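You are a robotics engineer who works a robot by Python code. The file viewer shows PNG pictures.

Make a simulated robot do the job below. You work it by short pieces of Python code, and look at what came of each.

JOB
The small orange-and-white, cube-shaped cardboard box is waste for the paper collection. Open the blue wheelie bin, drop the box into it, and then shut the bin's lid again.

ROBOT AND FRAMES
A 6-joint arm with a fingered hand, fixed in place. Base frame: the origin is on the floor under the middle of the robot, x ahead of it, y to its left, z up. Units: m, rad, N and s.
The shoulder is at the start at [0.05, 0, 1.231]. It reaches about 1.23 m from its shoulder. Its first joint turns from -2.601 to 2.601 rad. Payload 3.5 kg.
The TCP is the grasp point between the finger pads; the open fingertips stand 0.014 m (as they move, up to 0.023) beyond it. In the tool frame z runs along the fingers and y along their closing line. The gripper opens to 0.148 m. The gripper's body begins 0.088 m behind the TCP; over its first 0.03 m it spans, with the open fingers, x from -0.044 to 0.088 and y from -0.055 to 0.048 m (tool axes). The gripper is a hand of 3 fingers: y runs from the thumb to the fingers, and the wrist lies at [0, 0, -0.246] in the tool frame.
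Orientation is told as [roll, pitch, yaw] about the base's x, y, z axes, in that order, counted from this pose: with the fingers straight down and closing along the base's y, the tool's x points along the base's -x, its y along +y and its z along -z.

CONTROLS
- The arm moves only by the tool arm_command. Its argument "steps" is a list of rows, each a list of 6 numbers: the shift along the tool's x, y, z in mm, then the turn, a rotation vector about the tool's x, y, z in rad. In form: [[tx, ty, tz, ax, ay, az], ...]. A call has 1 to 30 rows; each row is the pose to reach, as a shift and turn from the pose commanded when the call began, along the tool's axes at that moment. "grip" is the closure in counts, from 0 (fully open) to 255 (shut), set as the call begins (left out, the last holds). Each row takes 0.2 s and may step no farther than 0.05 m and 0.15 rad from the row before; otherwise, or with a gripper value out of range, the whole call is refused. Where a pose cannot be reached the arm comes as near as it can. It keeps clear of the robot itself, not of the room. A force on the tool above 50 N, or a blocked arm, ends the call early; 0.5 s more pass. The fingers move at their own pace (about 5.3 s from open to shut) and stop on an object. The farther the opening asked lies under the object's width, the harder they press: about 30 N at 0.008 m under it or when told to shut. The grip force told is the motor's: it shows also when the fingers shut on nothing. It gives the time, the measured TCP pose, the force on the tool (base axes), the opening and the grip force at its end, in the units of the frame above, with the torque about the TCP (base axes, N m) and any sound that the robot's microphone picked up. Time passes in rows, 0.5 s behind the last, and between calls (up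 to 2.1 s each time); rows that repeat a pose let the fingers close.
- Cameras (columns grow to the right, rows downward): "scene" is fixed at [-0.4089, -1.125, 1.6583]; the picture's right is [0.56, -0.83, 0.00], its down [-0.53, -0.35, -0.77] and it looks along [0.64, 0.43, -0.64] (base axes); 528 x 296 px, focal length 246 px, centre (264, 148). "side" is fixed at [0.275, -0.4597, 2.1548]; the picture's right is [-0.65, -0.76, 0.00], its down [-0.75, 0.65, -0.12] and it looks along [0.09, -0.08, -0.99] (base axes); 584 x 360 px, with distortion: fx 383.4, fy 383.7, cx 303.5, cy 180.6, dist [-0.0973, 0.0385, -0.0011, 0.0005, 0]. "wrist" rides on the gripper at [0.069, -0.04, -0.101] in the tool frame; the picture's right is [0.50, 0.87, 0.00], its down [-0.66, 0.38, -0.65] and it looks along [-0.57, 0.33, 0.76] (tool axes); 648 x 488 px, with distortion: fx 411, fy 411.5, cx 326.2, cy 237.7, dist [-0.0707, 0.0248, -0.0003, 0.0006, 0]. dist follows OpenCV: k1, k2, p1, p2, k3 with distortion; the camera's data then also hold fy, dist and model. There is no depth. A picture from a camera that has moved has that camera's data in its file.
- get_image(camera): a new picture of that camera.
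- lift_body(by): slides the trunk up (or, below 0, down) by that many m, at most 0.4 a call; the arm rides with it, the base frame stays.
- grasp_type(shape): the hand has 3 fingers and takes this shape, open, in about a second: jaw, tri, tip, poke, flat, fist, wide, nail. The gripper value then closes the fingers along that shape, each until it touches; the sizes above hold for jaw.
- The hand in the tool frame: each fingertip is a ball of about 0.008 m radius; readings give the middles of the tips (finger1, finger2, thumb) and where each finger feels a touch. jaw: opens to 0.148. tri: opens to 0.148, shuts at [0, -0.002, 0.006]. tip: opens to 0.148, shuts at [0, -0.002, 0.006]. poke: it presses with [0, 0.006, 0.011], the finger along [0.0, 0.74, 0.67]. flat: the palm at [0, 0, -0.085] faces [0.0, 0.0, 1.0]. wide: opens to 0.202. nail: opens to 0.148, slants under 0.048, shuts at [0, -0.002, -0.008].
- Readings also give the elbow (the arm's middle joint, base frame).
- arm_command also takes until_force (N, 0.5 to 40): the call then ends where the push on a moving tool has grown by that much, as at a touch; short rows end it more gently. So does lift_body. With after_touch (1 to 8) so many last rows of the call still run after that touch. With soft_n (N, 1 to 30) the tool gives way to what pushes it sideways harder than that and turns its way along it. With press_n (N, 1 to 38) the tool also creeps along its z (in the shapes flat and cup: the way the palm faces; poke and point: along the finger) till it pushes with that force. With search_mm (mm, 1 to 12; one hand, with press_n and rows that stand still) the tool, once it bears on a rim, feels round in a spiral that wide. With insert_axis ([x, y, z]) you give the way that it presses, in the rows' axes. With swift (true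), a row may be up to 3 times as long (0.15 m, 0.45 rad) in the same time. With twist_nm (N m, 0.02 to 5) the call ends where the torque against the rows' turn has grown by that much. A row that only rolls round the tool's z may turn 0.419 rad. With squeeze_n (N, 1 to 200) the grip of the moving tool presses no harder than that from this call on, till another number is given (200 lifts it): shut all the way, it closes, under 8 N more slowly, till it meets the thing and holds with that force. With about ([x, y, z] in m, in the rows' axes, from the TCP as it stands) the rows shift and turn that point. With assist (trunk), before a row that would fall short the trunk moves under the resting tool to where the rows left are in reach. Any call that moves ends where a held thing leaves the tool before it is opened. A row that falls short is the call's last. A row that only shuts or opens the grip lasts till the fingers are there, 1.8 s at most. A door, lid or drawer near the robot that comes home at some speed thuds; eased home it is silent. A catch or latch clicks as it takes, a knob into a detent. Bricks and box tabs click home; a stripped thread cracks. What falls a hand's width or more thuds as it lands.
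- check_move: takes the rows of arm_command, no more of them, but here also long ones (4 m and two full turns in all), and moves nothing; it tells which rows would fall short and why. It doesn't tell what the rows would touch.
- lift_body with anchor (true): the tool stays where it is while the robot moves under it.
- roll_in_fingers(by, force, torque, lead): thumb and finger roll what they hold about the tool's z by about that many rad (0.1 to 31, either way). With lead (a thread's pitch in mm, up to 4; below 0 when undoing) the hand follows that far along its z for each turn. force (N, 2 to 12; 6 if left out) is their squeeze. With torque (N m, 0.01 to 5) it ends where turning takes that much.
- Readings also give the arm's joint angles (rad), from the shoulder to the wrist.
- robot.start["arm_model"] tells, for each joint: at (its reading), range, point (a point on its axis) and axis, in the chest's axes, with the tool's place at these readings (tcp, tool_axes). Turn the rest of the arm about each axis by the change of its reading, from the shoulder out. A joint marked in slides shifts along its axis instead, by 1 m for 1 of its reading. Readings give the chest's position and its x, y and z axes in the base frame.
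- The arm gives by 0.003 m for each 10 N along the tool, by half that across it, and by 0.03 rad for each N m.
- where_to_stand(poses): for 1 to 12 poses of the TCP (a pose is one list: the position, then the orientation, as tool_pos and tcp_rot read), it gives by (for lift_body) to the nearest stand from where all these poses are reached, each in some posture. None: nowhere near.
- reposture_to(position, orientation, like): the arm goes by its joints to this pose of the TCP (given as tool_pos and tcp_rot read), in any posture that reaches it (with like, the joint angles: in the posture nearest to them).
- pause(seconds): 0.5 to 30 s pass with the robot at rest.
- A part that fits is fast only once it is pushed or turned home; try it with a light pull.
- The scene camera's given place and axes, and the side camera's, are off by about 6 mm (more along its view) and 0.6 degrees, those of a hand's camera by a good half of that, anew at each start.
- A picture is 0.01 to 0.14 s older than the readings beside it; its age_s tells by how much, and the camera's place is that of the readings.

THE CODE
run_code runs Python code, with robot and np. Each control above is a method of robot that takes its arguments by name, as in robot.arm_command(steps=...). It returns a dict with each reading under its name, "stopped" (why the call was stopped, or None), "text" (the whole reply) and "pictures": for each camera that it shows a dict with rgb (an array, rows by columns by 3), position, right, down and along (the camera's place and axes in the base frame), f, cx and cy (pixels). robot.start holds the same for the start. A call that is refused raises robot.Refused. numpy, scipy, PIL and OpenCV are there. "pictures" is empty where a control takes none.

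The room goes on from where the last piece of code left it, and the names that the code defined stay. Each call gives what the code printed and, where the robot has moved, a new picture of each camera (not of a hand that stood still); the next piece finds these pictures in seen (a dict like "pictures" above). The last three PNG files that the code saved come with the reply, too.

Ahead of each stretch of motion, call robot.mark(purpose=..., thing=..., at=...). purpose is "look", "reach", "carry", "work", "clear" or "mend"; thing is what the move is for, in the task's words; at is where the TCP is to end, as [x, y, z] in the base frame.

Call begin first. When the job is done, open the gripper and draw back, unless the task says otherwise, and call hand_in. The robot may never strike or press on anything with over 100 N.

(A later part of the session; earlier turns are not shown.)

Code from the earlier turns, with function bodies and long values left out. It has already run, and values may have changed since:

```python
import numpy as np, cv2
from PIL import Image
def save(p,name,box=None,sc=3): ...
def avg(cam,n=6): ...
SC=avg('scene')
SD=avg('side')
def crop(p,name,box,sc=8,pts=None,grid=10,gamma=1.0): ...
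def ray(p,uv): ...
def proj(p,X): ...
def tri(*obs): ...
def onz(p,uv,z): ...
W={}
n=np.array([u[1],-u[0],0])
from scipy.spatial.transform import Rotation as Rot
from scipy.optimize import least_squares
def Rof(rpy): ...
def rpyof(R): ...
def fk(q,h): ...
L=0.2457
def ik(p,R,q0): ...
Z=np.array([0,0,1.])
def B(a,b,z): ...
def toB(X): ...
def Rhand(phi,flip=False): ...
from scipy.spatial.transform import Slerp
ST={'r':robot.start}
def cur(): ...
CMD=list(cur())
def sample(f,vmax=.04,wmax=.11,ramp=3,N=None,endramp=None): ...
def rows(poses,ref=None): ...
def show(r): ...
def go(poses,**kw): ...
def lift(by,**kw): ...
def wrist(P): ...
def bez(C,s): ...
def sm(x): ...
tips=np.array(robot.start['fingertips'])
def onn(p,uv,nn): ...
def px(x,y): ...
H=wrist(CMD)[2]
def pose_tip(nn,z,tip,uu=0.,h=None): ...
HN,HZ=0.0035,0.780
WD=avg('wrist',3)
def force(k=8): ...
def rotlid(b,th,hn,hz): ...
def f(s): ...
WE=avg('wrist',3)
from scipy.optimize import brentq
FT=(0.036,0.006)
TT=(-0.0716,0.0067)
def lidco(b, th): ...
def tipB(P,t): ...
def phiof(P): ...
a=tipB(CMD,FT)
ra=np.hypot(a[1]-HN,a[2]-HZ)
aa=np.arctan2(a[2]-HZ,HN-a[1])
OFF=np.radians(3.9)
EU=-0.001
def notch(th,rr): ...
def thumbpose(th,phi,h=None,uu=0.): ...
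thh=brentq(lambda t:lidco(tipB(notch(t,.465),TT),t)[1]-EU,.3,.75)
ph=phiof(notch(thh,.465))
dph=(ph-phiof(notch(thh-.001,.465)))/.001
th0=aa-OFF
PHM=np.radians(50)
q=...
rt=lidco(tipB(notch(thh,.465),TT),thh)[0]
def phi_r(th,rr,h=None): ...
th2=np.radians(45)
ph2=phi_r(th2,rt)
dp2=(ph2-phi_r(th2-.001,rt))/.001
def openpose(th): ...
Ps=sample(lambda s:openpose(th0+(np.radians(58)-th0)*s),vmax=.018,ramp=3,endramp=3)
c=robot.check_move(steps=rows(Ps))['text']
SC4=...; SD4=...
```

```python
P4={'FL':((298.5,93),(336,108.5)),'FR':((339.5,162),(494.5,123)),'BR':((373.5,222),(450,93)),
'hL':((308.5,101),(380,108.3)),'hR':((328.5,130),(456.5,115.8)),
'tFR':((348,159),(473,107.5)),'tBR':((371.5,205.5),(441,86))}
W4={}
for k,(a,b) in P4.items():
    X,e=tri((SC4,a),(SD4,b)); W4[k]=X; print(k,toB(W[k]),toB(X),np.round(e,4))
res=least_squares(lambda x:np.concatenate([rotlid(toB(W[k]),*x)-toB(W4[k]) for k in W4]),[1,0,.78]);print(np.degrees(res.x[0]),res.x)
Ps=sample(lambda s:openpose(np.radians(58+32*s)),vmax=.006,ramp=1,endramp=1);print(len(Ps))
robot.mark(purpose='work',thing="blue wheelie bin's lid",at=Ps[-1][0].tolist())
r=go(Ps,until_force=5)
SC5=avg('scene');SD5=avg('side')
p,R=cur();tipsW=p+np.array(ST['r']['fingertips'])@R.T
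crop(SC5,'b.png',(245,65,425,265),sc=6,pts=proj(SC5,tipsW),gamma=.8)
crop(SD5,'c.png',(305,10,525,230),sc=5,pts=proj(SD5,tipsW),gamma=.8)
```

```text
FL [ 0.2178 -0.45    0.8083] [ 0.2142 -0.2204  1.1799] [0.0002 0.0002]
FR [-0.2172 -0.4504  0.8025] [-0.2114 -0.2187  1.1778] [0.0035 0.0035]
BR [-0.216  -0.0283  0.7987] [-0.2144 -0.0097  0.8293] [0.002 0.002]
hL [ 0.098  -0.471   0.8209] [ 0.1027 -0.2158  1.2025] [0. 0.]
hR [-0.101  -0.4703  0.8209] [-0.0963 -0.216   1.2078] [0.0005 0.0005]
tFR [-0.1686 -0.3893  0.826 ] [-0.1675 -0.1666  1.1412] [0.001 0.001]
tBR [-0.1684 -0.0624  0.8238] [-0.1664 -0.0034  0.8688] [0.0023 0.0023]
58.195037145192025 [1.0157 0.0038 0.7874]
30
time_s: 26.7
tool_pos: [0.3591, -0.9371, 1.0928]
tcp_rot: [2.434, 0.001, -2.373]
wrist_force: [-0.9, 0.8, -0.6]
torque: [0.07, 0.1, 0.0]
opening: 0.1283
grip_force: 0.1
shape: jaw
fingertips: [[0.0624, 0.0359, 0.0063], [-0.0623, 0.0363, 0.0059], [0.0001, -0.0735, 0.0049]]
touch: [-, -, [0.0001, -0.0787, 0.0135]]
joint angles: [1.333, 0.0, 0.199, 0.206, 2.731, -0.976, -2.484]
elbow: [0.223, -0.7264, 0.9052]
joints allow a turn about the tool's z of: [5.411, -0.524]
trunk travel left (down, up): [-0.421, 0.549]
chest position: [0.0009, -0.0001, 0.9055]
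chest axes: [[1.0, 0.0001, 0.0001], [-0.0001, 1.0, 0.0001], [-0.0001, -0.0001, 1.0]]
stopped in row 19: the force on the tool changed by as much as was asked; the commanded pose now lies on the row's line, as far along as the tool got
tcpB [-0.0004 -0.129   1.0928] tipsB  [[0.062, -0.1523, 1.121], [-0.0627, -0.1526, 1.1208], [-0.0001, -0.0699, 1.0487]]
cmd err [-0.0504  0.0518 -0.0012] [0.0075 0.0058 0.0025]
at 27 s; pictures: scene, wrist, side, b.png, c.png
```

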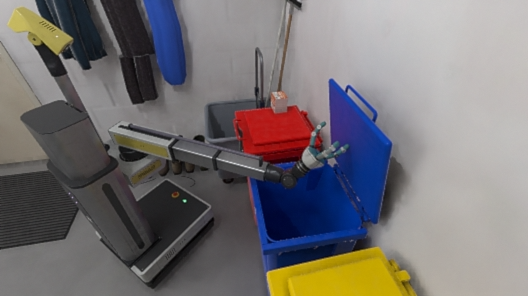

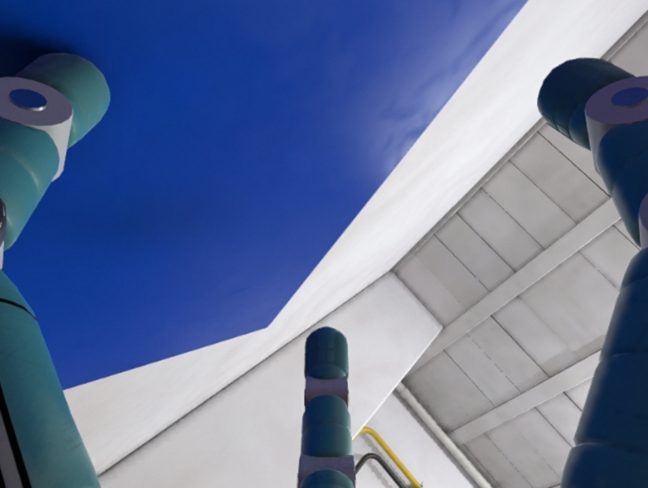

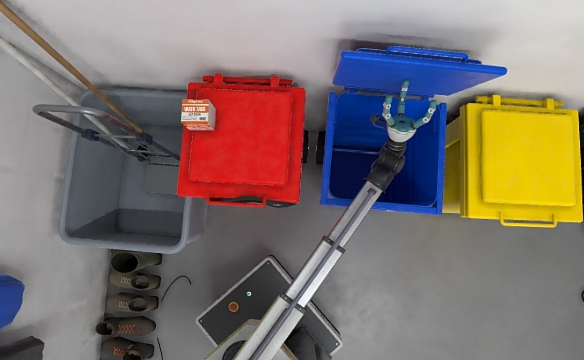

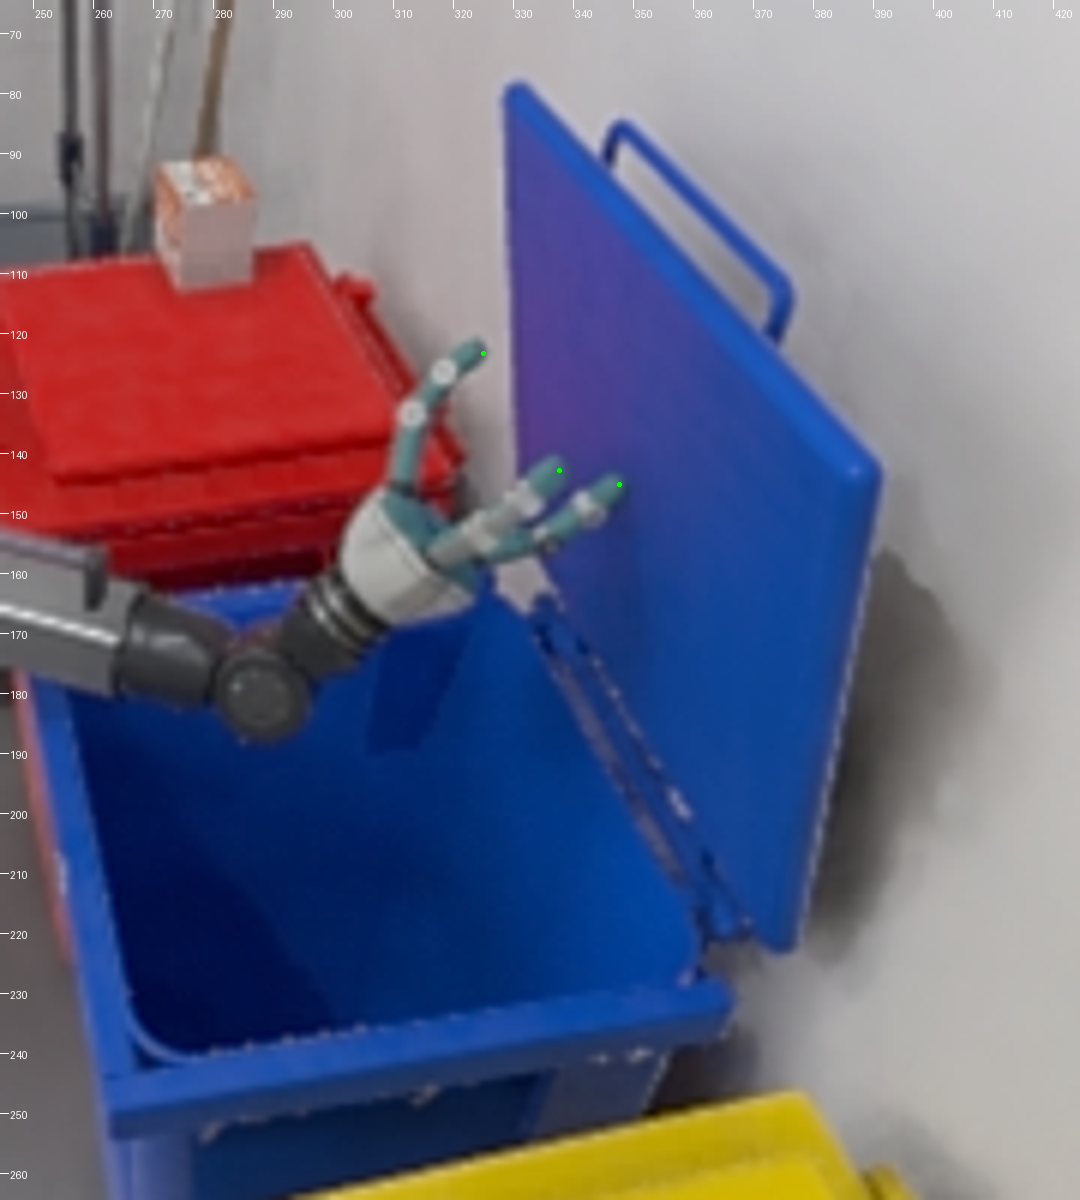

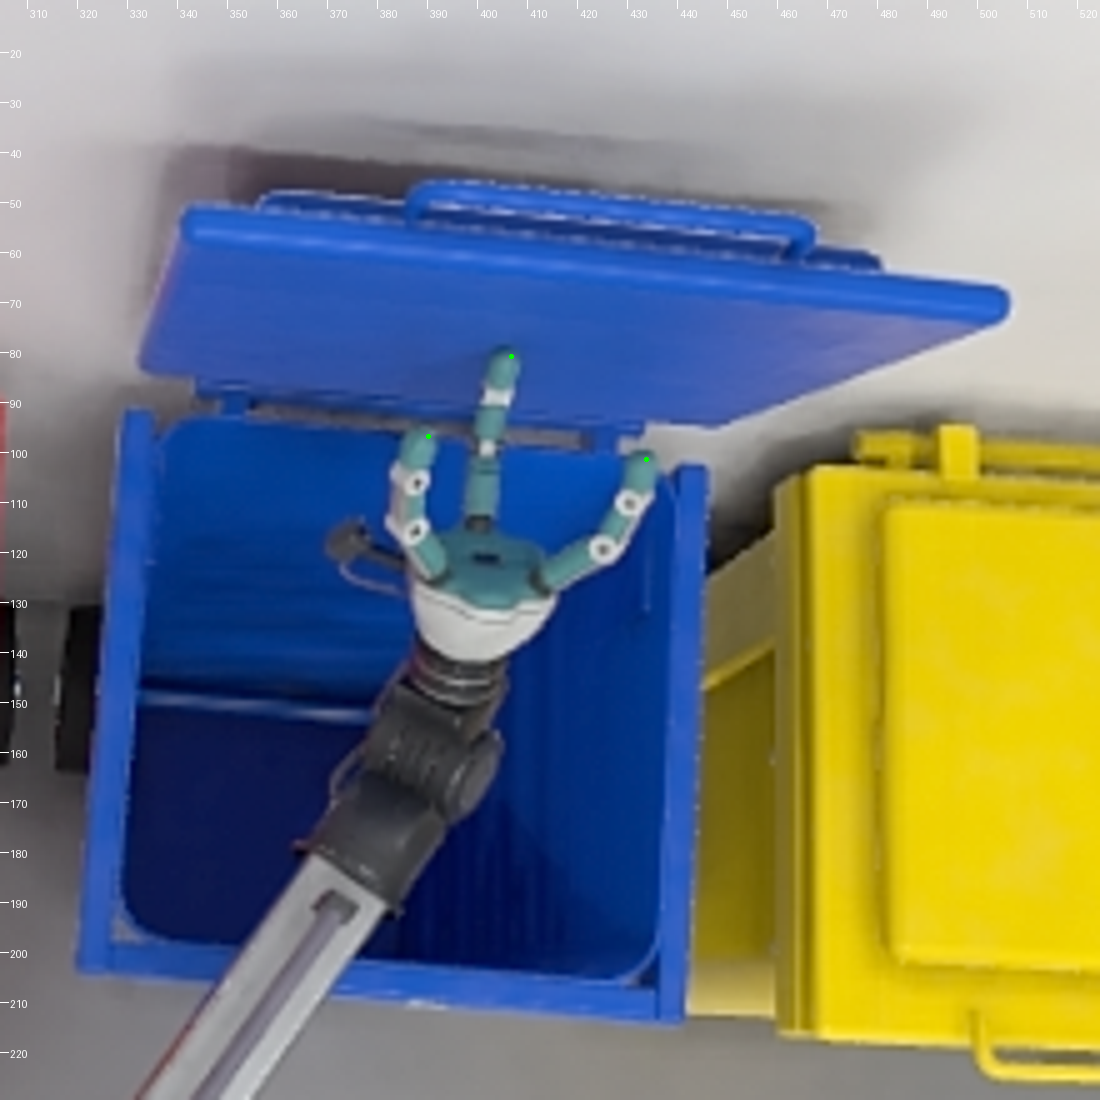

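```python
nn=toB(cur()[0])[1]-0.001
thS=brentq(lambda t:toB(openpose(t)[0])[1]-nn,1.1,1.5);print(np.degrees(thS))
CMD[:]=openpose(thS)
p0,Rr=CMD
Ps=sample(lambda s:(p0-.03*s*n,Rr),vmax=.008,ramp=2,endramp=1);Ps+=[Ps[-1]]*2;print(len(Ps))
robot.mark(purpose='clear',thing="blue wheelie bin's lid",at=Ps[-1][0].tolist())
r=go(Ps)
SC6=avg('scene');SD6=avg('side')
p,R=cur();tipsW=p+np.array(ST['r']['fingertips'])@R.T
crop(SD6,'c.png',(305,10,525,230),sc=5,pts=proj(SD6,tipsW),gamma=.8)
```

```text
74.98458441431536
8
time_s: 28.3
tool_pos: [0.3375, -0.9152, 1.0937]
tcp_rot: [2.44, 0.0, -2.374]
wrist_force: [-0.2, 0.1, -0.7]
mean force: [0.02, 0.2, 0.03]
torque: [0.02, 0.0, 0.02]
opening: 0.1277
grip_force: 0.0
shape: jaw
fingertips: [[0.0624, 0.0359, 0.0063], [-0.0623, 0.0363, 0.0059], [0.0, -0.0715, 0.0056]]
joint angles: [1.353, 0.0, 0.187, 0.194, 2.726, -0.988, -2.466]
elbow: [0.2051, -0.703, 0.9052]
joints allow a turn about the tool's z of: [5.411, -0.524]
trunk travel left (down, up): [-0.421, 0.549]
chest position: [0.0009, -0.0001, 0.9055]
chest axes: [[1.0, 0.0, 0.0], [0.0, 1.0, 0.0001], [0.0, -0.0001, 1.0]]
tcpB [-0.0007 -0.1597  1.0937] tipsB  [[0.0616, -0.1832, 1.1217], [-0.0631, -0.1835, 1.1216], [-0.0007, -0.1015, 1.0518]]
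cmd err [-0.0004 -0.0007 -0.0003] [0.0025 0.0024 0.0014]
at 28 s; pictures: scene, wrist, side, c.png
```

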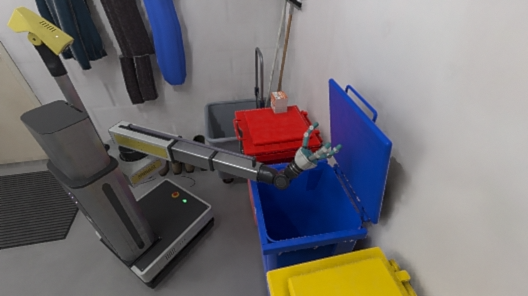

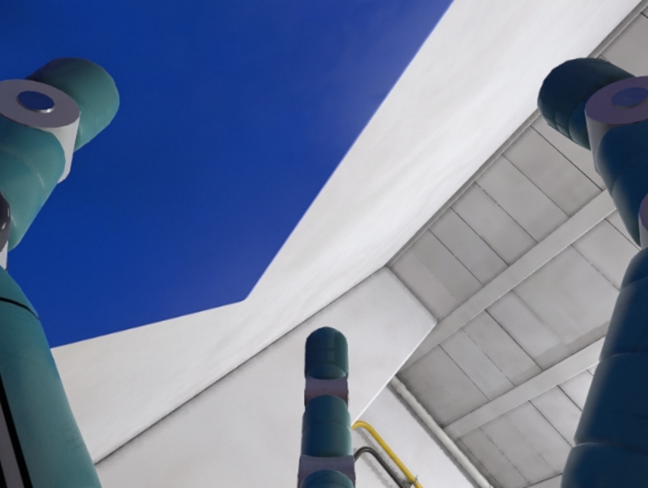

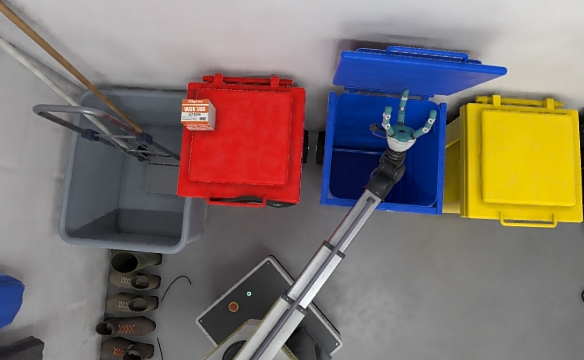

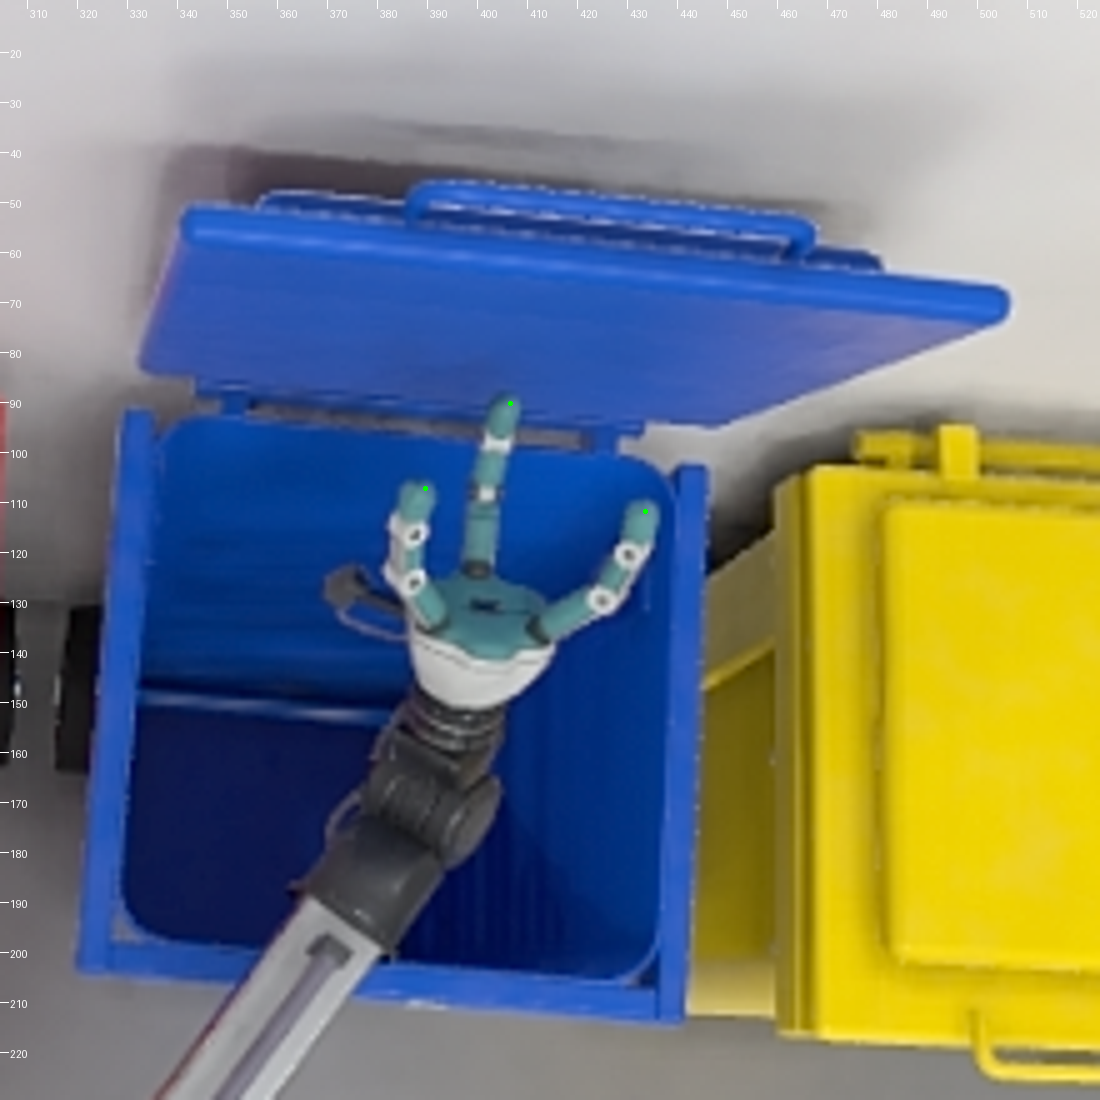

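```python
def shift(A,Bp,box):
    g=lambda p:p['rgb'][box[1]:box[3],box[0]:box[2],0].astype(np.float32)
    M=np.eye(2,3,dtype=np.float32)
    cc,M=cv2.findTransformECC(g(A),g(Bp),M,cv2.MOTION_TRANSLATION,(3,200,1e-7),None,3);return M[:,2],cc
print('lid',shift(SD5,SD6,(440,40,520,85)),shift(SC5,SC6,(320,70,400,120)))
print('bin',shift(SD4,SD6,(310,150,345,215)),shift(SC,SC6,(255,248,300,268)))
print('box',shift(SD,SD6,(170,90,225,140)))
P6={'FL':((330.7,80.3),(342.5,54.5)),'FR':((388,143),(503,70.3)),'hL':((348.3,85.7),(388,47.3)),'hR':((375,112),(466,55))}
for k,(a,b) in P6.items():
    X,e=tri((SC6,a),(SD6,b));b=toB(X);print(k,b,np.round(e,4),np.degrees(np.arctan2(b[2]-.787,.004-b[1])))
```

```text
lid (array([0.0142, 0.0279], dtype=float32), 0.999959826769445) (array([-0.0202, -0.0148], dtype=float32), 0.9998814297931978)
bin (array([0.0029, 0.1949], dtype=float32), 0.9961225013460409) (array([0.0522, 0.0005], dtype=float32), 0.9975102961641477)
box (array([-0.0527,  0.0242], dtype=float32), 0.9983099689562361)
FL [ 0.2119 -0.0893  1.2262] [0.0013 0.0013] 78.00360434874351
FR [-0.2089 -0.0864  1.2258] [0.0002 0.0002] 78.35986867791087
hL [ 0.101  -0.07    1.2524] [0.0017 0.0017] 80.95951939705931
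hR [-0.0957 -0.0726  1.2579] [0. 0.] 80.76613253977797
at 28 s; pictures: none, as the robot has not moved
```

```python
def path(P1,mid=(),ease=lambda s:s,P0=None):
    P0=P0 or CMD
    w0=wrist(P0);w1=wrist(P1);sl=Slerp([0,1],Rot.from_matrix([P0[1],P1[1]]))
    C=[w0,*[B(a,b,w0[2]) for a,b in mid],w1]
    def f(s):
        R=sl(np.clip(ease(s),0,1)).as_matrix();return bez(C,s)+L*R[:,2],R
    return f
def fromw(w,R): return w+L*R[:,2],R
Ra=Rhand(np.radians(15))
PA=sample(path(fromw(B(.03,-.50,H),Ra)),vmax=.035,wmax=.11,ramp=2)
print(len(PA),robot.check_move(steps=rows(PA))['text'])
q=np.array(ST['r']['joint angles'])
for p,R in PA:
    q,h=ik(p,R,q);print(np.round(q,2),np.round(toB(p+tips@R.T),3).tolist())
bc=np.mean([W[k] for k in('bx_tFL','bx_tFR','bx_tBR','bx_tBL')],0)
e=W['bx_tFL']-W['bx_tFR']+W['bx_tBL']-W['bx_tBR'];yaw=np.arctan2(e[1],e[0])-np.pi/2;print(bc,np.degrees(yaw))
Rg=Rof([0,0,yaw]);g=bc+.004*n-.006*Rg[:,1];g[2]=H+.34-L
Pst=(PA[-1][0]+.34*Z,Ra)
qa,_=ik(*Pst,q);qb,_=ik(g,Rg,np.array([0,0,0,0,0,-1.57,-1.4]));print(qa,qb)
def jpath(P0,P1,qa,qb,mid=(),ease=lambda s:s):
    w0=wrist(P0);w1=wrist(P1);C=[w0,*[B(a,b,w0[2]) for a,b in mid],w1]
    def f(s):
        w=bez(C,s);qq=qa+(qb-qa)*ease(s);qq[0]=-np.arctan2(w[1],w[0]-.05)
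        R=fk(qq,0)[1];return w+L*R[:,2],R
    return f
PB=sample(jpath(Pst,(g,Rg),qa,qb,mid=[(.35,-.42)],ease=lambda s:1-(1-s)**1.5),vmax=.04,wmax=.12)
print(len(PB))
for p,R in PB:
    q,h=ik(p,R,q);print(np.round(q,2),round(h,4),np.round(toB(p+tips@R.T),3).tolist())
```

```text
8 every row is in reach
fingertips at the last pose, as now bent (base frame): [[0.331, -0.775, 1.005], [0.242, -0.861, 1.005], [0.306, -0.838, 0.902]]
[ 1.36  0.    0.18  0.19  2.7  -0.97 -2.45] [[0.073, -0.19, 1.121], [-0.069, -0.19, 1.12], [0.001, -0.099, 1.038]]
[ 1.37  0.    0.17  0.18  2.64 -0.92 -2.41] [[0.076, -0.196, 1.111], [-0.066, -0.197, 1.11], [0.005, -0.111, 1.022]]
[ 1.38  0.    0.16  0.17  2.54 -0.85 -2.33] [[0.081, -0.206, 1.094], [-0.061, -0.207, 1.093], [0.01, -0.13, 0.998]]
[ 1.4   0.    0.14  0.15  2.42 -0.8  -2.24] [[0.086, -0.218, 1.076], [-0.056, -0.219, 1.075], [0.015, -0.153, 0.972]]
[ 1.42  0.    0.13  0.14  2.29 -0.75 -2.14] [[0.091, -0.232, 1.055], [-0.051, -0.233, 1.054], [0.02, -0.178, 0.945]]
[ 1.44  0.    0.11  0.12  2.14 -0.72 -2.02] [[0.096, -0.249, 1.033], [-0.046, -0.25, 1.033], [0.025, -0.206, 0.918]]
[ 1.45  0.    0.11  0.12  2.04 -0.7  -1.94] [[0.1, -0.261, 1.018], [-0.043, -0.262, 1.017], [0.028, -0.226, 0.9]]
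[ 1.46  0.    0.1   0.11  1.99 -0.7  -1.9 ] [[0.101, -0.267, 1.011], [-0.041, -0.268, 1.01], [0.03, -0.236, 0.892]]
[ 0.7915 -0.4297  0.9427] -40.216077204046734
[ 1.4577  0.      0.1015  0.1115  1.9862 -0.6963 -1.897 ] [ 0.5334  0.      0.205   0.215   0.     -1.5708 -1.4021]
25
[ 1.45  0.    0.1   0.11  1.96 -0.71 -1.89] 1.2457 [[0.111, -0.266, 1.347], [-0.031, -0.265, 1.349], [0.039, -0.235, 1.229]]
[ 1.44  0.    0.1   0.11  1.92 -0.72 -1.88] 1.2457 [[0.131, -0.264, 1.34], [-0.011, -0.258, 1.345], [0.056, -0.233, 1.224]]
[ 1.42  0.    0.1   0.11  1.86 -0.75 -1.87] 1.2457 [[0.16, -0.263, 1.329], [0.019, -0.249, 1.34], [0.082, -0.231, 1.215]]
[ 1.39  0.    0.09  0.1   1.77 -0.79 -1.84] 1.2457 [[0.199, -0.262, 1.313], [0.06, -0.238, 1.331], [0.117, -0.23, 1.201]]
[ 1.36  0.    0.09  0.1   1.69 -0.83 -1.82] 1.2457 [[0.236, -0.263, 1.296], [0.1, -0.229, 1.319], [0.151, -0.23, 1.187]]
[ 1.33  0.    0.09  0.1   1.6  -0.87 -1.8 ] 1.2457 [[0.273, -0.265, 1.277], [0.141, -0.22, 1.306], [0.184, -0.231, 1.172]]
[ 1.29  0.    0.09  0.1   1.52 -0.9  -1.78] 1.2457 [[0.309, -0.27, 1.258], [0.183, -0.214, 1.292], [0.217, -0.234, 1.156]]
[ 1.26  0.    0.08  0.09  1.43 -0.94 -1.76] 1.2457 [[0.344, -0.276, 1.237], [0.224, -0.209, 1.275], [0.248, -0.239, 1.139]]
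[ 1.22  0.    0.08  0.09  1.34 -0.98 -1.74] 1.2457 [[0.377, -0.283, 1.216], [0.265, -0.206, 1.256], [0.279, -0.245, 1.121]]
[ 1.18  0.    0.08  0.09  1.25 -1.02 -1.71] 1.2457 [[0.41, -0.292, 1.193], [0.306, -0.205, 1.236], [0.308, -0.252, 1.102]]
[ 1.14  0.    0.08  0.09  1.15 -1.07 -1.69] 1.2457 [[0.44, -0.302, 1.17], [0.346, -0.205, 1.213], [0.336, -0.26, 1.083]]
[ 1.1   0.    0.08  0.09  1.05 -1.11 -1.66] 1.2457 [[0.468, -0.314, 1.147], [0.385, -0.207, 1.19], [0.361, -0.269, 1.065]]
[ 1.05  0.    0.09  0.1   0.95 -1.15 -1.64] 1.2457 [[0.493, -0.325, 1.124], [0.421, -0.21, 1.166], [0.384, -0.277, 1.047]]
[ 1.    0.    0.09  0.1   0.86 -1.19 -1.62] 1.2457 [[0.516, -0.335, 1.103], [0.454, -0.213, 1.142], [0.403, -0.285, 1.031]]
[ 0.96  0.    0.09  0.1   0.76 -1.24 -1.59] 1.2457 [[0.535, -0.344, 1.082], [0.484, -0.217, 1.119], [0.42, -0.292, 1.017]]
[ 0.91  0.    0.1   0.11  0.66 -1.28 -1.57] 1.2457 [[0.552, -0.352, 1.064], [0.511, -0.219, 1.096], [0.435, -0.296, 1.005]]
[ 0.86  0.    0.1   0.11  0.56 -1.33 -1.54] 1.2457 [[0.567, -0.357, 1.047], [0.536, -0.221, 1.075], [0.448, -0.297, 0.995]]
[ 0.81  0.    0.11  0.12  0.46 -1.37 -1.52] 1.2457 [[0.58, -0.358, 1.031], [0.559, -0.219, 1.054], [0.46, -0.295, 0.988]]
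[ 0.76  0.    0.12  0.13  0.36 -1.41 -1.49] 1.2457 [[0.593, -0.355, 1.018], [0.581, -0.214, 1.036], [0.473, -0.289, 0.983]]
[ 0.7   0.    0.14  0.15  0.25 -1.46 -1.47] 1.2457 [[0.608, -0.346, 1.008], [0.603, -0.205, 1.021], [0.487, -0.276, 0.982]]
[ 0.65  0.    0.16  0.17  0.15 -1.5  -1.44] 1.2457 [[0.626, -0.329, 1.0], [0.628, -0.187, 1.008], [0.506, -0.255, 0.985]]
[ 0.59  0.    0.18  0.19  0.06 -1.54 -1.42] 1.2457 [[0.65, -0.304, 0.995], [0.658, -0.162, 0.999], [0.532, -0.225, 0.989]]
[ 0.56  0.    0.19  0.2   0.02 -1.56 -1.41] 1.2457 [[0.67, -0.284, 0.994], [0.681, -0.142, 0.996], [0.553, -0.203, 0.992]]
[ 0.54  0.    0.2   0.21  0.   -1.57 -1.4 ] 1.2457 [[0.683, -0.271, 0.993], [0.697, -0.129, 0.995], [0.568, -0.188, 0.994]]
[ 0.53  0.    0.2   0.21  0.   -1.57 -1.4 ] 1.2457 [[0.691, -0.265, 0.993], [0.705, -0.124, 0.995], [0.576, -0.181, 0.994]]
at 28 s; pictures: scene, wrist, side
```

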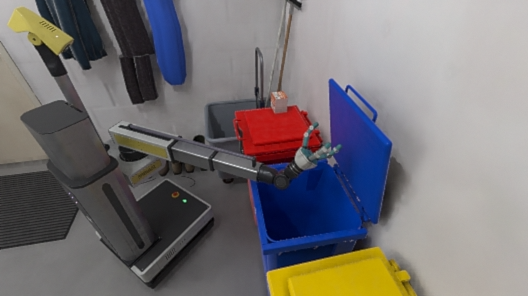

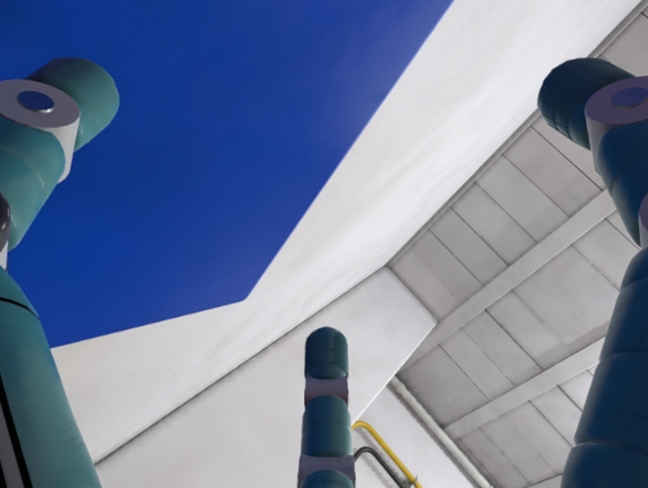

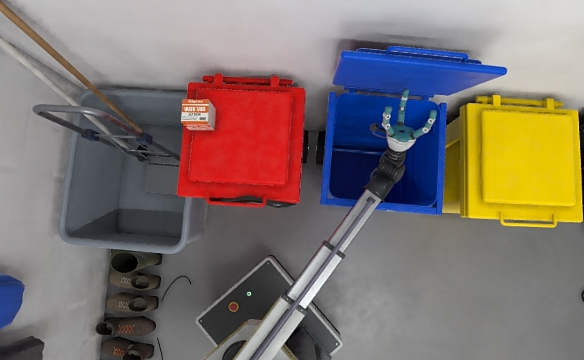

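```python
robot.mark(purpose='clear',thing="blue wheelie bin's lid",at=PA[-1][0].tolist())
r=go(PA)
robot.mark(purpose='reach',thing="orange-and-white cardboard box",at=g.tolist())
if not r['stopped']: r=lift(.34)
PB[-1]=(g,Rg)
c=robot.check_move(steps=rows(PB))['text'];print(c)
if not r['stopped'] and c.startswith('every'):
    r=go(PB,grip=0)
    WG=avg('wrist',3);SC7=avg('scene');SD7=avg('side')
    print('lid',shift(SD5,SD7,(440,40,520,85)))
    p,R=cur();tipsW=p+np.array(ST['r']['fingertips'])@R.T
    crop(WG,'a.png',(0,0,648,488),sc=2,grid=20,pts=np.r_[proj(WG,tipsW),proj(WG,[W[k] for k in W if k.startswith('bx')])])
    crop(SC7,'b.png',(235,40,325,130),sc=10,pts=proj(SC7,tipsW),gamma=.8)
    crop(SD7,'c.png',(140,55,240,155),sc=10,pts=proj(SD7,tipsW),gamma=.8)
```

```text
time_s: 30.4
tool_pos: [0.2892, -0.8203, 0.9703]
tcp_rot: [1.834, 0.0, -2.377]
wrist_force: [-0.3, -0.7, 0.0]
torque: [0.01, 0.0, -0.01]
opening: 0.1277
grip_force: 0.1
shape: jaw
fingertips: [[0.0624, 0.0359, 0.0063], [-0.0623, 0.0363, 0.0059], [0.0, -0.0715, 0.0056]]
joint angles: [1.456, 0.0, 0.103, 0.11, 1.988, -0.693, -1.897]
elbow: [0.1132, -0.5516, 0.9042]
joints allow a turn about the tool's z of: [4.887, -1.047]
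trunk travel left (down, up): [-0.421, 0.549]
chest position: [0.0009, -0.0001, 0.9055]
chest axes: [[1.0, 0.0, 0.0], [0.0, 1.0, 0.0001], [0.0, -0.0001, 1.0]]
tcpB [ 0.0303 -0.2616  0.9703] tipsB  [[0.0927, -0.2647, 1.0066], [-0.032, -0.2654, 1.0069], [0.0302, -0.2376, 0.9027]]
cmd err [ 0.0009 -0.0006  0.0009] [-0.001  -0.001  -0.0016]
time_s: 34.6
tool_pos: [0.2886, -0.8213, 1.3101]
tcp_rot: [1.832, 0.0, -2.376]
wrist_force: [0.7, 0.8, -0.1]
torque: [-0.02, -0.04, -0.04]
opening: 0.1277
grip_force: 0.1
shape: jaw
fingertips: [[0.0624, 0.0359, 0.0063], [-0.0623, 0.0363, 0.0059], [0.0, -0.0715, 0.0056]]
joint angles: [1.456, 0.0, 0.103, 0.11, 1.986, -0.693, -1.895]
elbow: [0.1139, -0.549, 1.2443]
trunk travel left (down, up): [-0.761, 0.209]
chest position: [-0.0006, -0.0002, 1.2477]
chest axes: [[1.0, 0.0, 0.0], [0.0, 1.0, 0.0], [0.0, 0.0, 1.0]]
tcpB [ 0.0291 -0.2613  1.3101] tipsB  [[0.0915, -0.2644, 1.3464], [-0.0332, -0.265, 1.3467], [0.0291, -0.2374, 1.2425]]
cmd err [ 0.0003 -0.0016  0.0007] [ 0.0004  0.0004 -0.0006]
every row is in reach
fingertips at the last pose, as now bent (base frame): [[0.767, -0.37, 0.995], [0.862, -0.45, 0.995], [0.746, -0.492, 0.995]]
time_s: 40.1
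tool_pos: [0.7916, -0.4366, 1.0009]
tcp_rot: [0.001, 0.0, -0.707]
wrist_force: [1.3, 0.3, -0.1]
torque: [-0.01, 0.02, 0.02]
opening: 0.1474
grip_force: 0.1
shape: jaw
fingertips: [[0.0708, 0.0413, 0.0056], [-0.0702, 0.0406, 0.0058], [0.0, -0.0821, 0.0055]]
joint angles: [0.532, 0.0, 0.208, 0.213, 0.002, -1.569, -1.396]
elbow: [0.7023, -0.387, 1.2456]
joints allow a turn about the tool's z of: [4.363, -1.571]
trunk travel left (down, up): [-0.761, 0.209]
chest position: [-0.0007, -0.0002, 1.2474]
chest axes: [[1.0, 0.0, 0.0001], [0.0, 1.0, 0.0001], [-0.0001, -0.0001, 1.0]]
tcpB [ 0.6583 -0.1897  1.0009] tipsB  [[0.6925, -0.2642, 0.9953], [0.7056, -0.1238, 0.9951], [0.5766, -0.1817, 0.9953]]
cmd err [0.0012 0.0006 0.0008] [ 0.0008 -0.0006 -0.0051]
lid (array([-0.0044,  0.0208], dtype=float32), 0.9999573950003736)
at 40 s; pictures: scene, wrist, side, a.png, b.png, c.png
```

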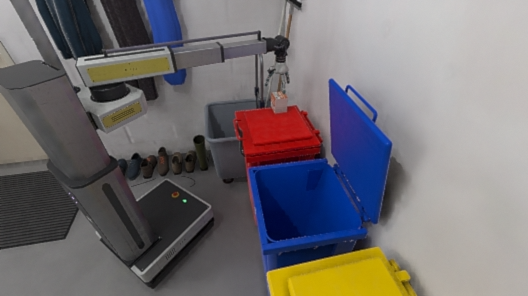

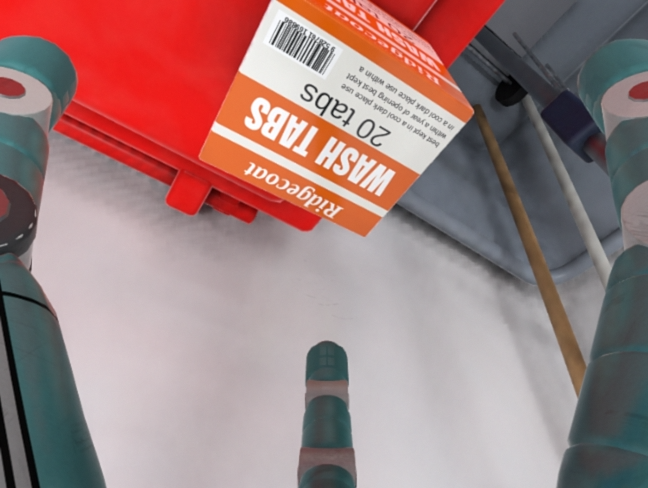

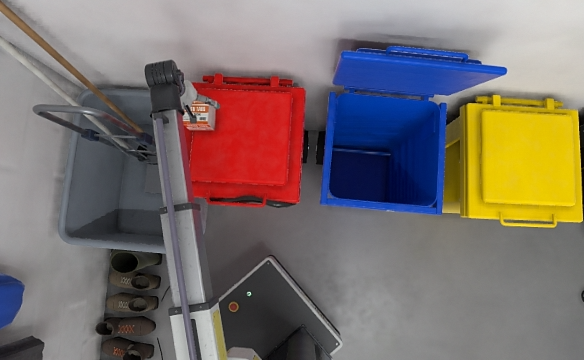

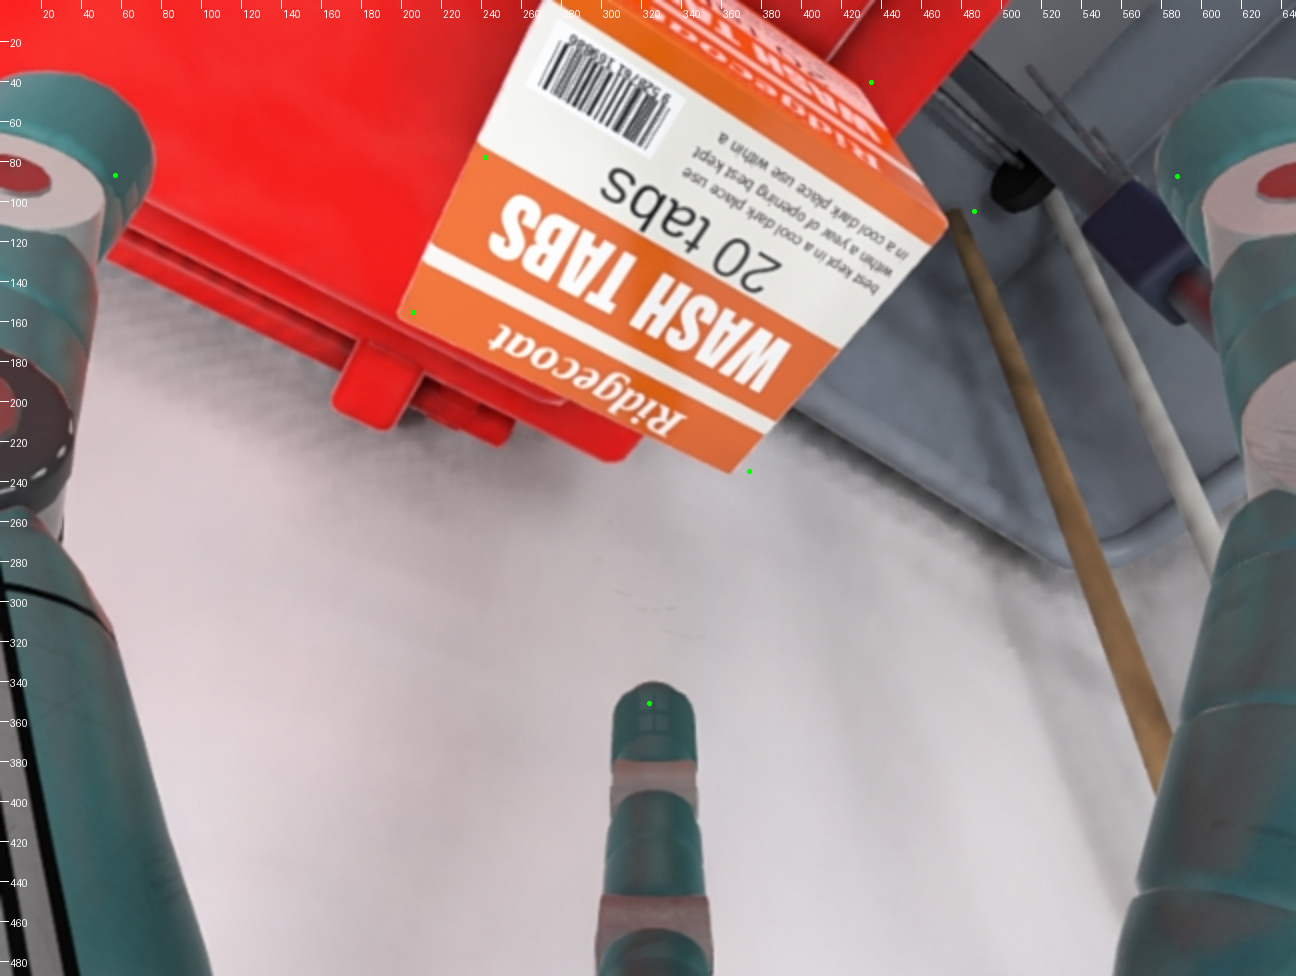

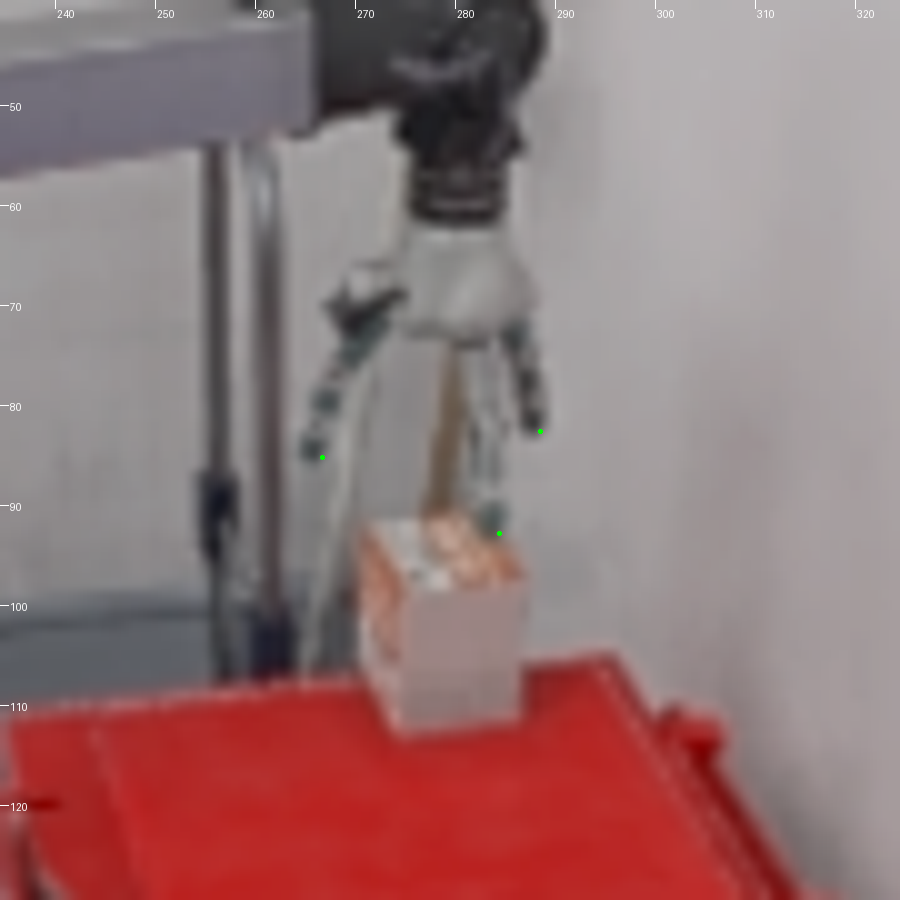

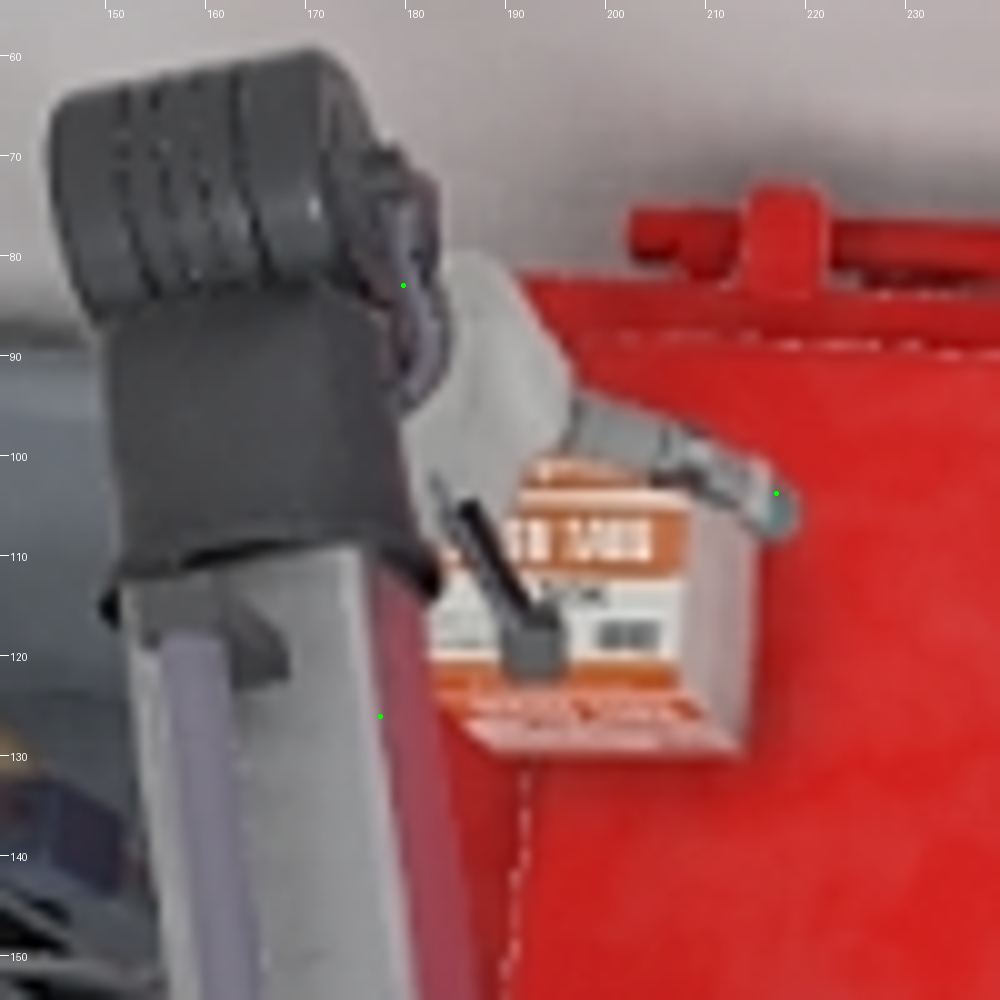

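```python
p,R=cur()
for z in (.938,.942,.946):
    print(z,[np.round(R.T@(onz(WG,uv,z)-p),4).tolist() for uv in ((198,157),(365,236),(473.5,111),(271,0))])
```

```text
0.938 [[-0.0404, -0.0429, 0.0629], [-0.0422, 0.0492, 0.0629], [0.0389, 0.0505, 0.063], [0.0342, -0.0413, 0.0629]]
0.942 [[-0.0377, -0.0428, 0.0589], [-0.0394, 0.047, 0.0589], [0.0397, 0.0483, 0.0589], [0.035, -0.0413, 0.0589]]
0.946 [[-0.035, -0.0428, 0.0549], [-0.0367, 0.0448, 0.0549], [0.0405, 0.0461, 0.0549], [0.0359, -0.0412, 0.0549]]
at 40 s; pictures: none, as the robot has not moved
```

```python
robot.mark(purpose='reach',thing="orange-and-white cardboard box",at=(g-.093*Z).tolist())
r=lift(-.093)
if not r['stopped']:
    r=go([tuple(CMD)]*3,grip=255,squeeze_n=10)
```

```text
time_s: 41.7
tool_pos: [0.7919, -0.4377, 0.9076]
tcp_rot: [0.003, -0.002, -0.707]
wrist_force: [0.7, 0.4, -0.5]
torque: [-0.01, 0.0, 0.0]
opening: 0.1474
grip_force: 0.0
shape: jaw
fingertips: [[0.0708, 0.0413, 0.0056], [-0.0702, 0.0406, 0.0058], [0.0, -0.0821, 0.0055]]
joint angles: [0.534, 0.0, 0.208, 0.213, 0.002, -1.567, -1.396]
elbow: [0.7072, -0.3871, 1.1543]
trunk travel left (down, up): [-0.668, 0.302]
chest position: [0.0006, -0.0, 1.154]
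chest axes: [[1.0, 0.0, 0.0], [0.0, 1.0, 0.0], [0.0, 0.0, 1.0]]
tcpB [ 0.6578 -0.1887  0.9076] tipsB  [[0.692, -0.2632, 0.902], [0.705, -0.1228, 0.9021], [0.5761, -0.1807, 0.9019]]
cmd err [ 0.0015 -0.0005  0.0005] [ 0.001  -0.0035 -0.0051]
time_s: 46.1
tool_pos: [0.7917, -0.4381, 0.9075]
tcp_rot: [0.002, -0.003, -0.709]
wrist_force: [-0.9, 0.0, -0.6]
mean force: [-0.11, -0.23, -0.03]
torque: [-0.03, -0.04, -0.01]
opening: 0.0819
grip_force: 10.1
shape: jaw
fingertips: [[0.0419, 0.0231, 0.0059], [-0.0492, 0.0272, 0.0067], [-0.0004, -0.0455, 0.0062]]
touch: [[0.0361, 0.0232, 0.0059], [-0.0439, 0.0268, 0.0065], [0.0003, -0.0395, 0.0058]]
joint angles: [0.534, 0.0, 0.208, 0.213, 0.003, -1.567, -1.396]
elbow: [0.7037, -0.3883, 1.1543]
joints allow a turn about the tool's z of: [4.363, -1.571]
trunk travel left (down, up): [-0.668, 0.302]
chest position: [0.0006, -0.0002, 1.1539]
chest axes: [[1.0, -0.0002, -0.0001], [0.0002, 1.0, 0.0002], [0.0001, -0.0002, 1.0]]
tcpB [ 0.6574 -0.1886  0.9075] tipsB  [[0.6764, -0.2325, 0.9015], [0.6891, -0.1422, 0.901], [0.6121, -0.1838, 0.9012]]
cmd err [ 0.0013 -0.0009  0.0004] [-0.0004 -0.0036 -0.0071]
at 46 s; pictures: scene, wrist, side
```

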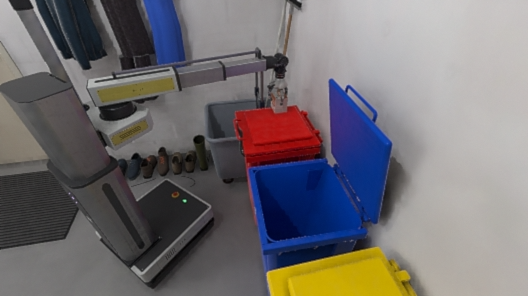

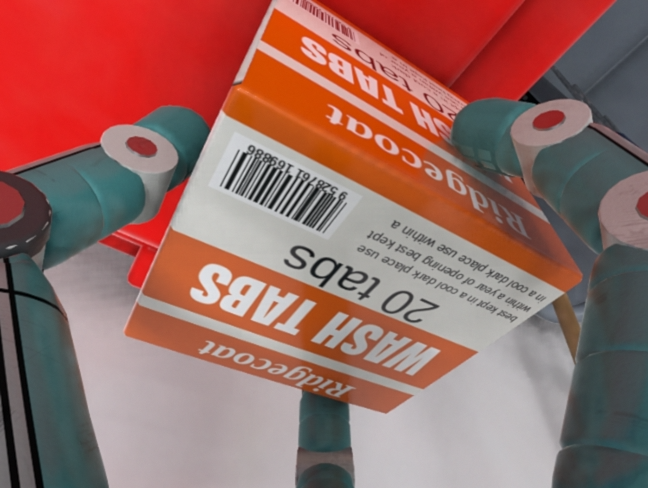

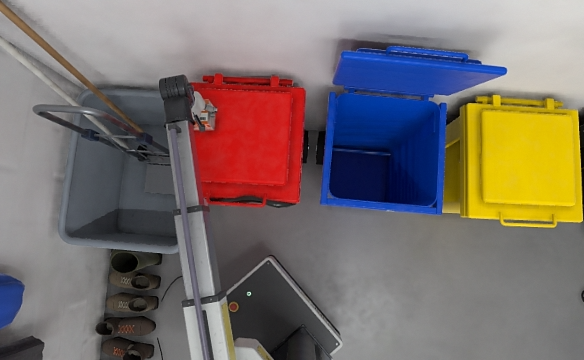

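```python
Rd=Rof([0,0,np.radians(-100)]);pd=B(0,-.285,CMD[0][2]+.05)
robot.mark(purpose='carry',thing="orange-and-white cardboard box",at=B(0,-.285,H-L).tolist())
r=lift(.05)
if not r['stopped'] and r['opening']>.07:
    Ps=sample(path((pd,Rd),mid=[(.35,-.33)]),vmax=.036,ramp=4)
    c=robot.check_move(steps=rows(Ps))['text'];print(len(Ps),c)
    if c.startswith('every'): r=go(Ps)
```

```text
time_s: 47.3
tool_pos: [0.7922, -0.4375, 0.9582]
tcp_rot: [0.0, -0.002, -0.707]
wrist_force: [0.1, 0.3, -4.9]
torque: [-0.03, -0.01, 0.05]
opening: 0.079
grip_force: 10.4
shape: jaw
fingertips: [[0.0415, 0.022, 0.0056], [-0.0492, 0.0272, 0.0067], [0.0, -0.0421, 0.0048]]
touch: [[0.0372, 0.0223, 0.0063], [-0.0428, 0.0275, 0.0067], [-0.0002, -0.0368, 0.0057]]
joint angles: [0.532, 0.0, 0.208, 0.213, 0.002, -1.567, -1.396]
elbow: [0.7047, -0.3873, 1.206]
trunk travel left (down, up): [-0.718, 0.252]
chest position: [0.0006, -0.0005, 1.2045]
chest axes: [[1.0, 0.0001, -0.0005], [-0.0001, 1.0, 0.0003], [0.0005, -0.0003, 1.0]]
tcpB [ 0.6581 -0.1887  0.9582] tipsB  [[0.676, -0.2321, 0.9525], [0.69, -0.1423, 0.9516], [0.6162, -0.1845, 0.9534]]
cmd err [ 0.0018 -0.0003  0.0011] [-0.0013 -0.0015 -0.0051]
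23 every row is in reach
fingertips at the last pose, as now bent (base frame): [[0.28, -0.786, 0.951], [0.269, -0.877, 0.951], [0.21, -0.816, 0.952]]
time_s: 52.3
tool_pos: [0.2499, -0.8256, 0.9576]
tcp_rot: [0.001, 0.0, -1.742]
wrist_force: [0.7, -0.5, -4.2]
torque: [0.04, 0.06, -0.03]
opening: 0.0786
grip_force: 10.2
shape: jaw
fingertips: [[0.0409, 0.0241, 0.0052], [-0.0486, 0.0288, 0.0066], [0.0004, -0.0422, 0.006]]
touch: [[0.0353, 0.0239, 0.0056], [-0.0443, 0.029, 0.0065], [0.0001, -0.0352, 0.0052]]
joint angles: [1.332, 0.0, 0.202, 0.206, 0.0, -1.569, -1.161]
elbow: [0.2288, -0.7284, 1.2032]
joints allow a turn about the tool's z of: [4.014, -1.745]
trunk travel left (down, up): [-0.718, 0.252]
chest position: [0.0005, -0.0007, 1.2039]
chest axes: [[1.0, 0.0, 0.0], [0.0, 1.0, 0.0005], [0.0, -0.0005, 1.0]]
tcpB [-0.0017 -0.285   0.9576] tipsB  [[0.0455, -0.2898, 0.9524], [-0.0239, -0.233, 0.951], [-0.0264, -0.3193, 0.9516]]
cmd err [-0.0013 -0.0012  0.0005] [-0.0002 -0.001   0.0033]
at 52 s; pictures: scene, wrist, side
```

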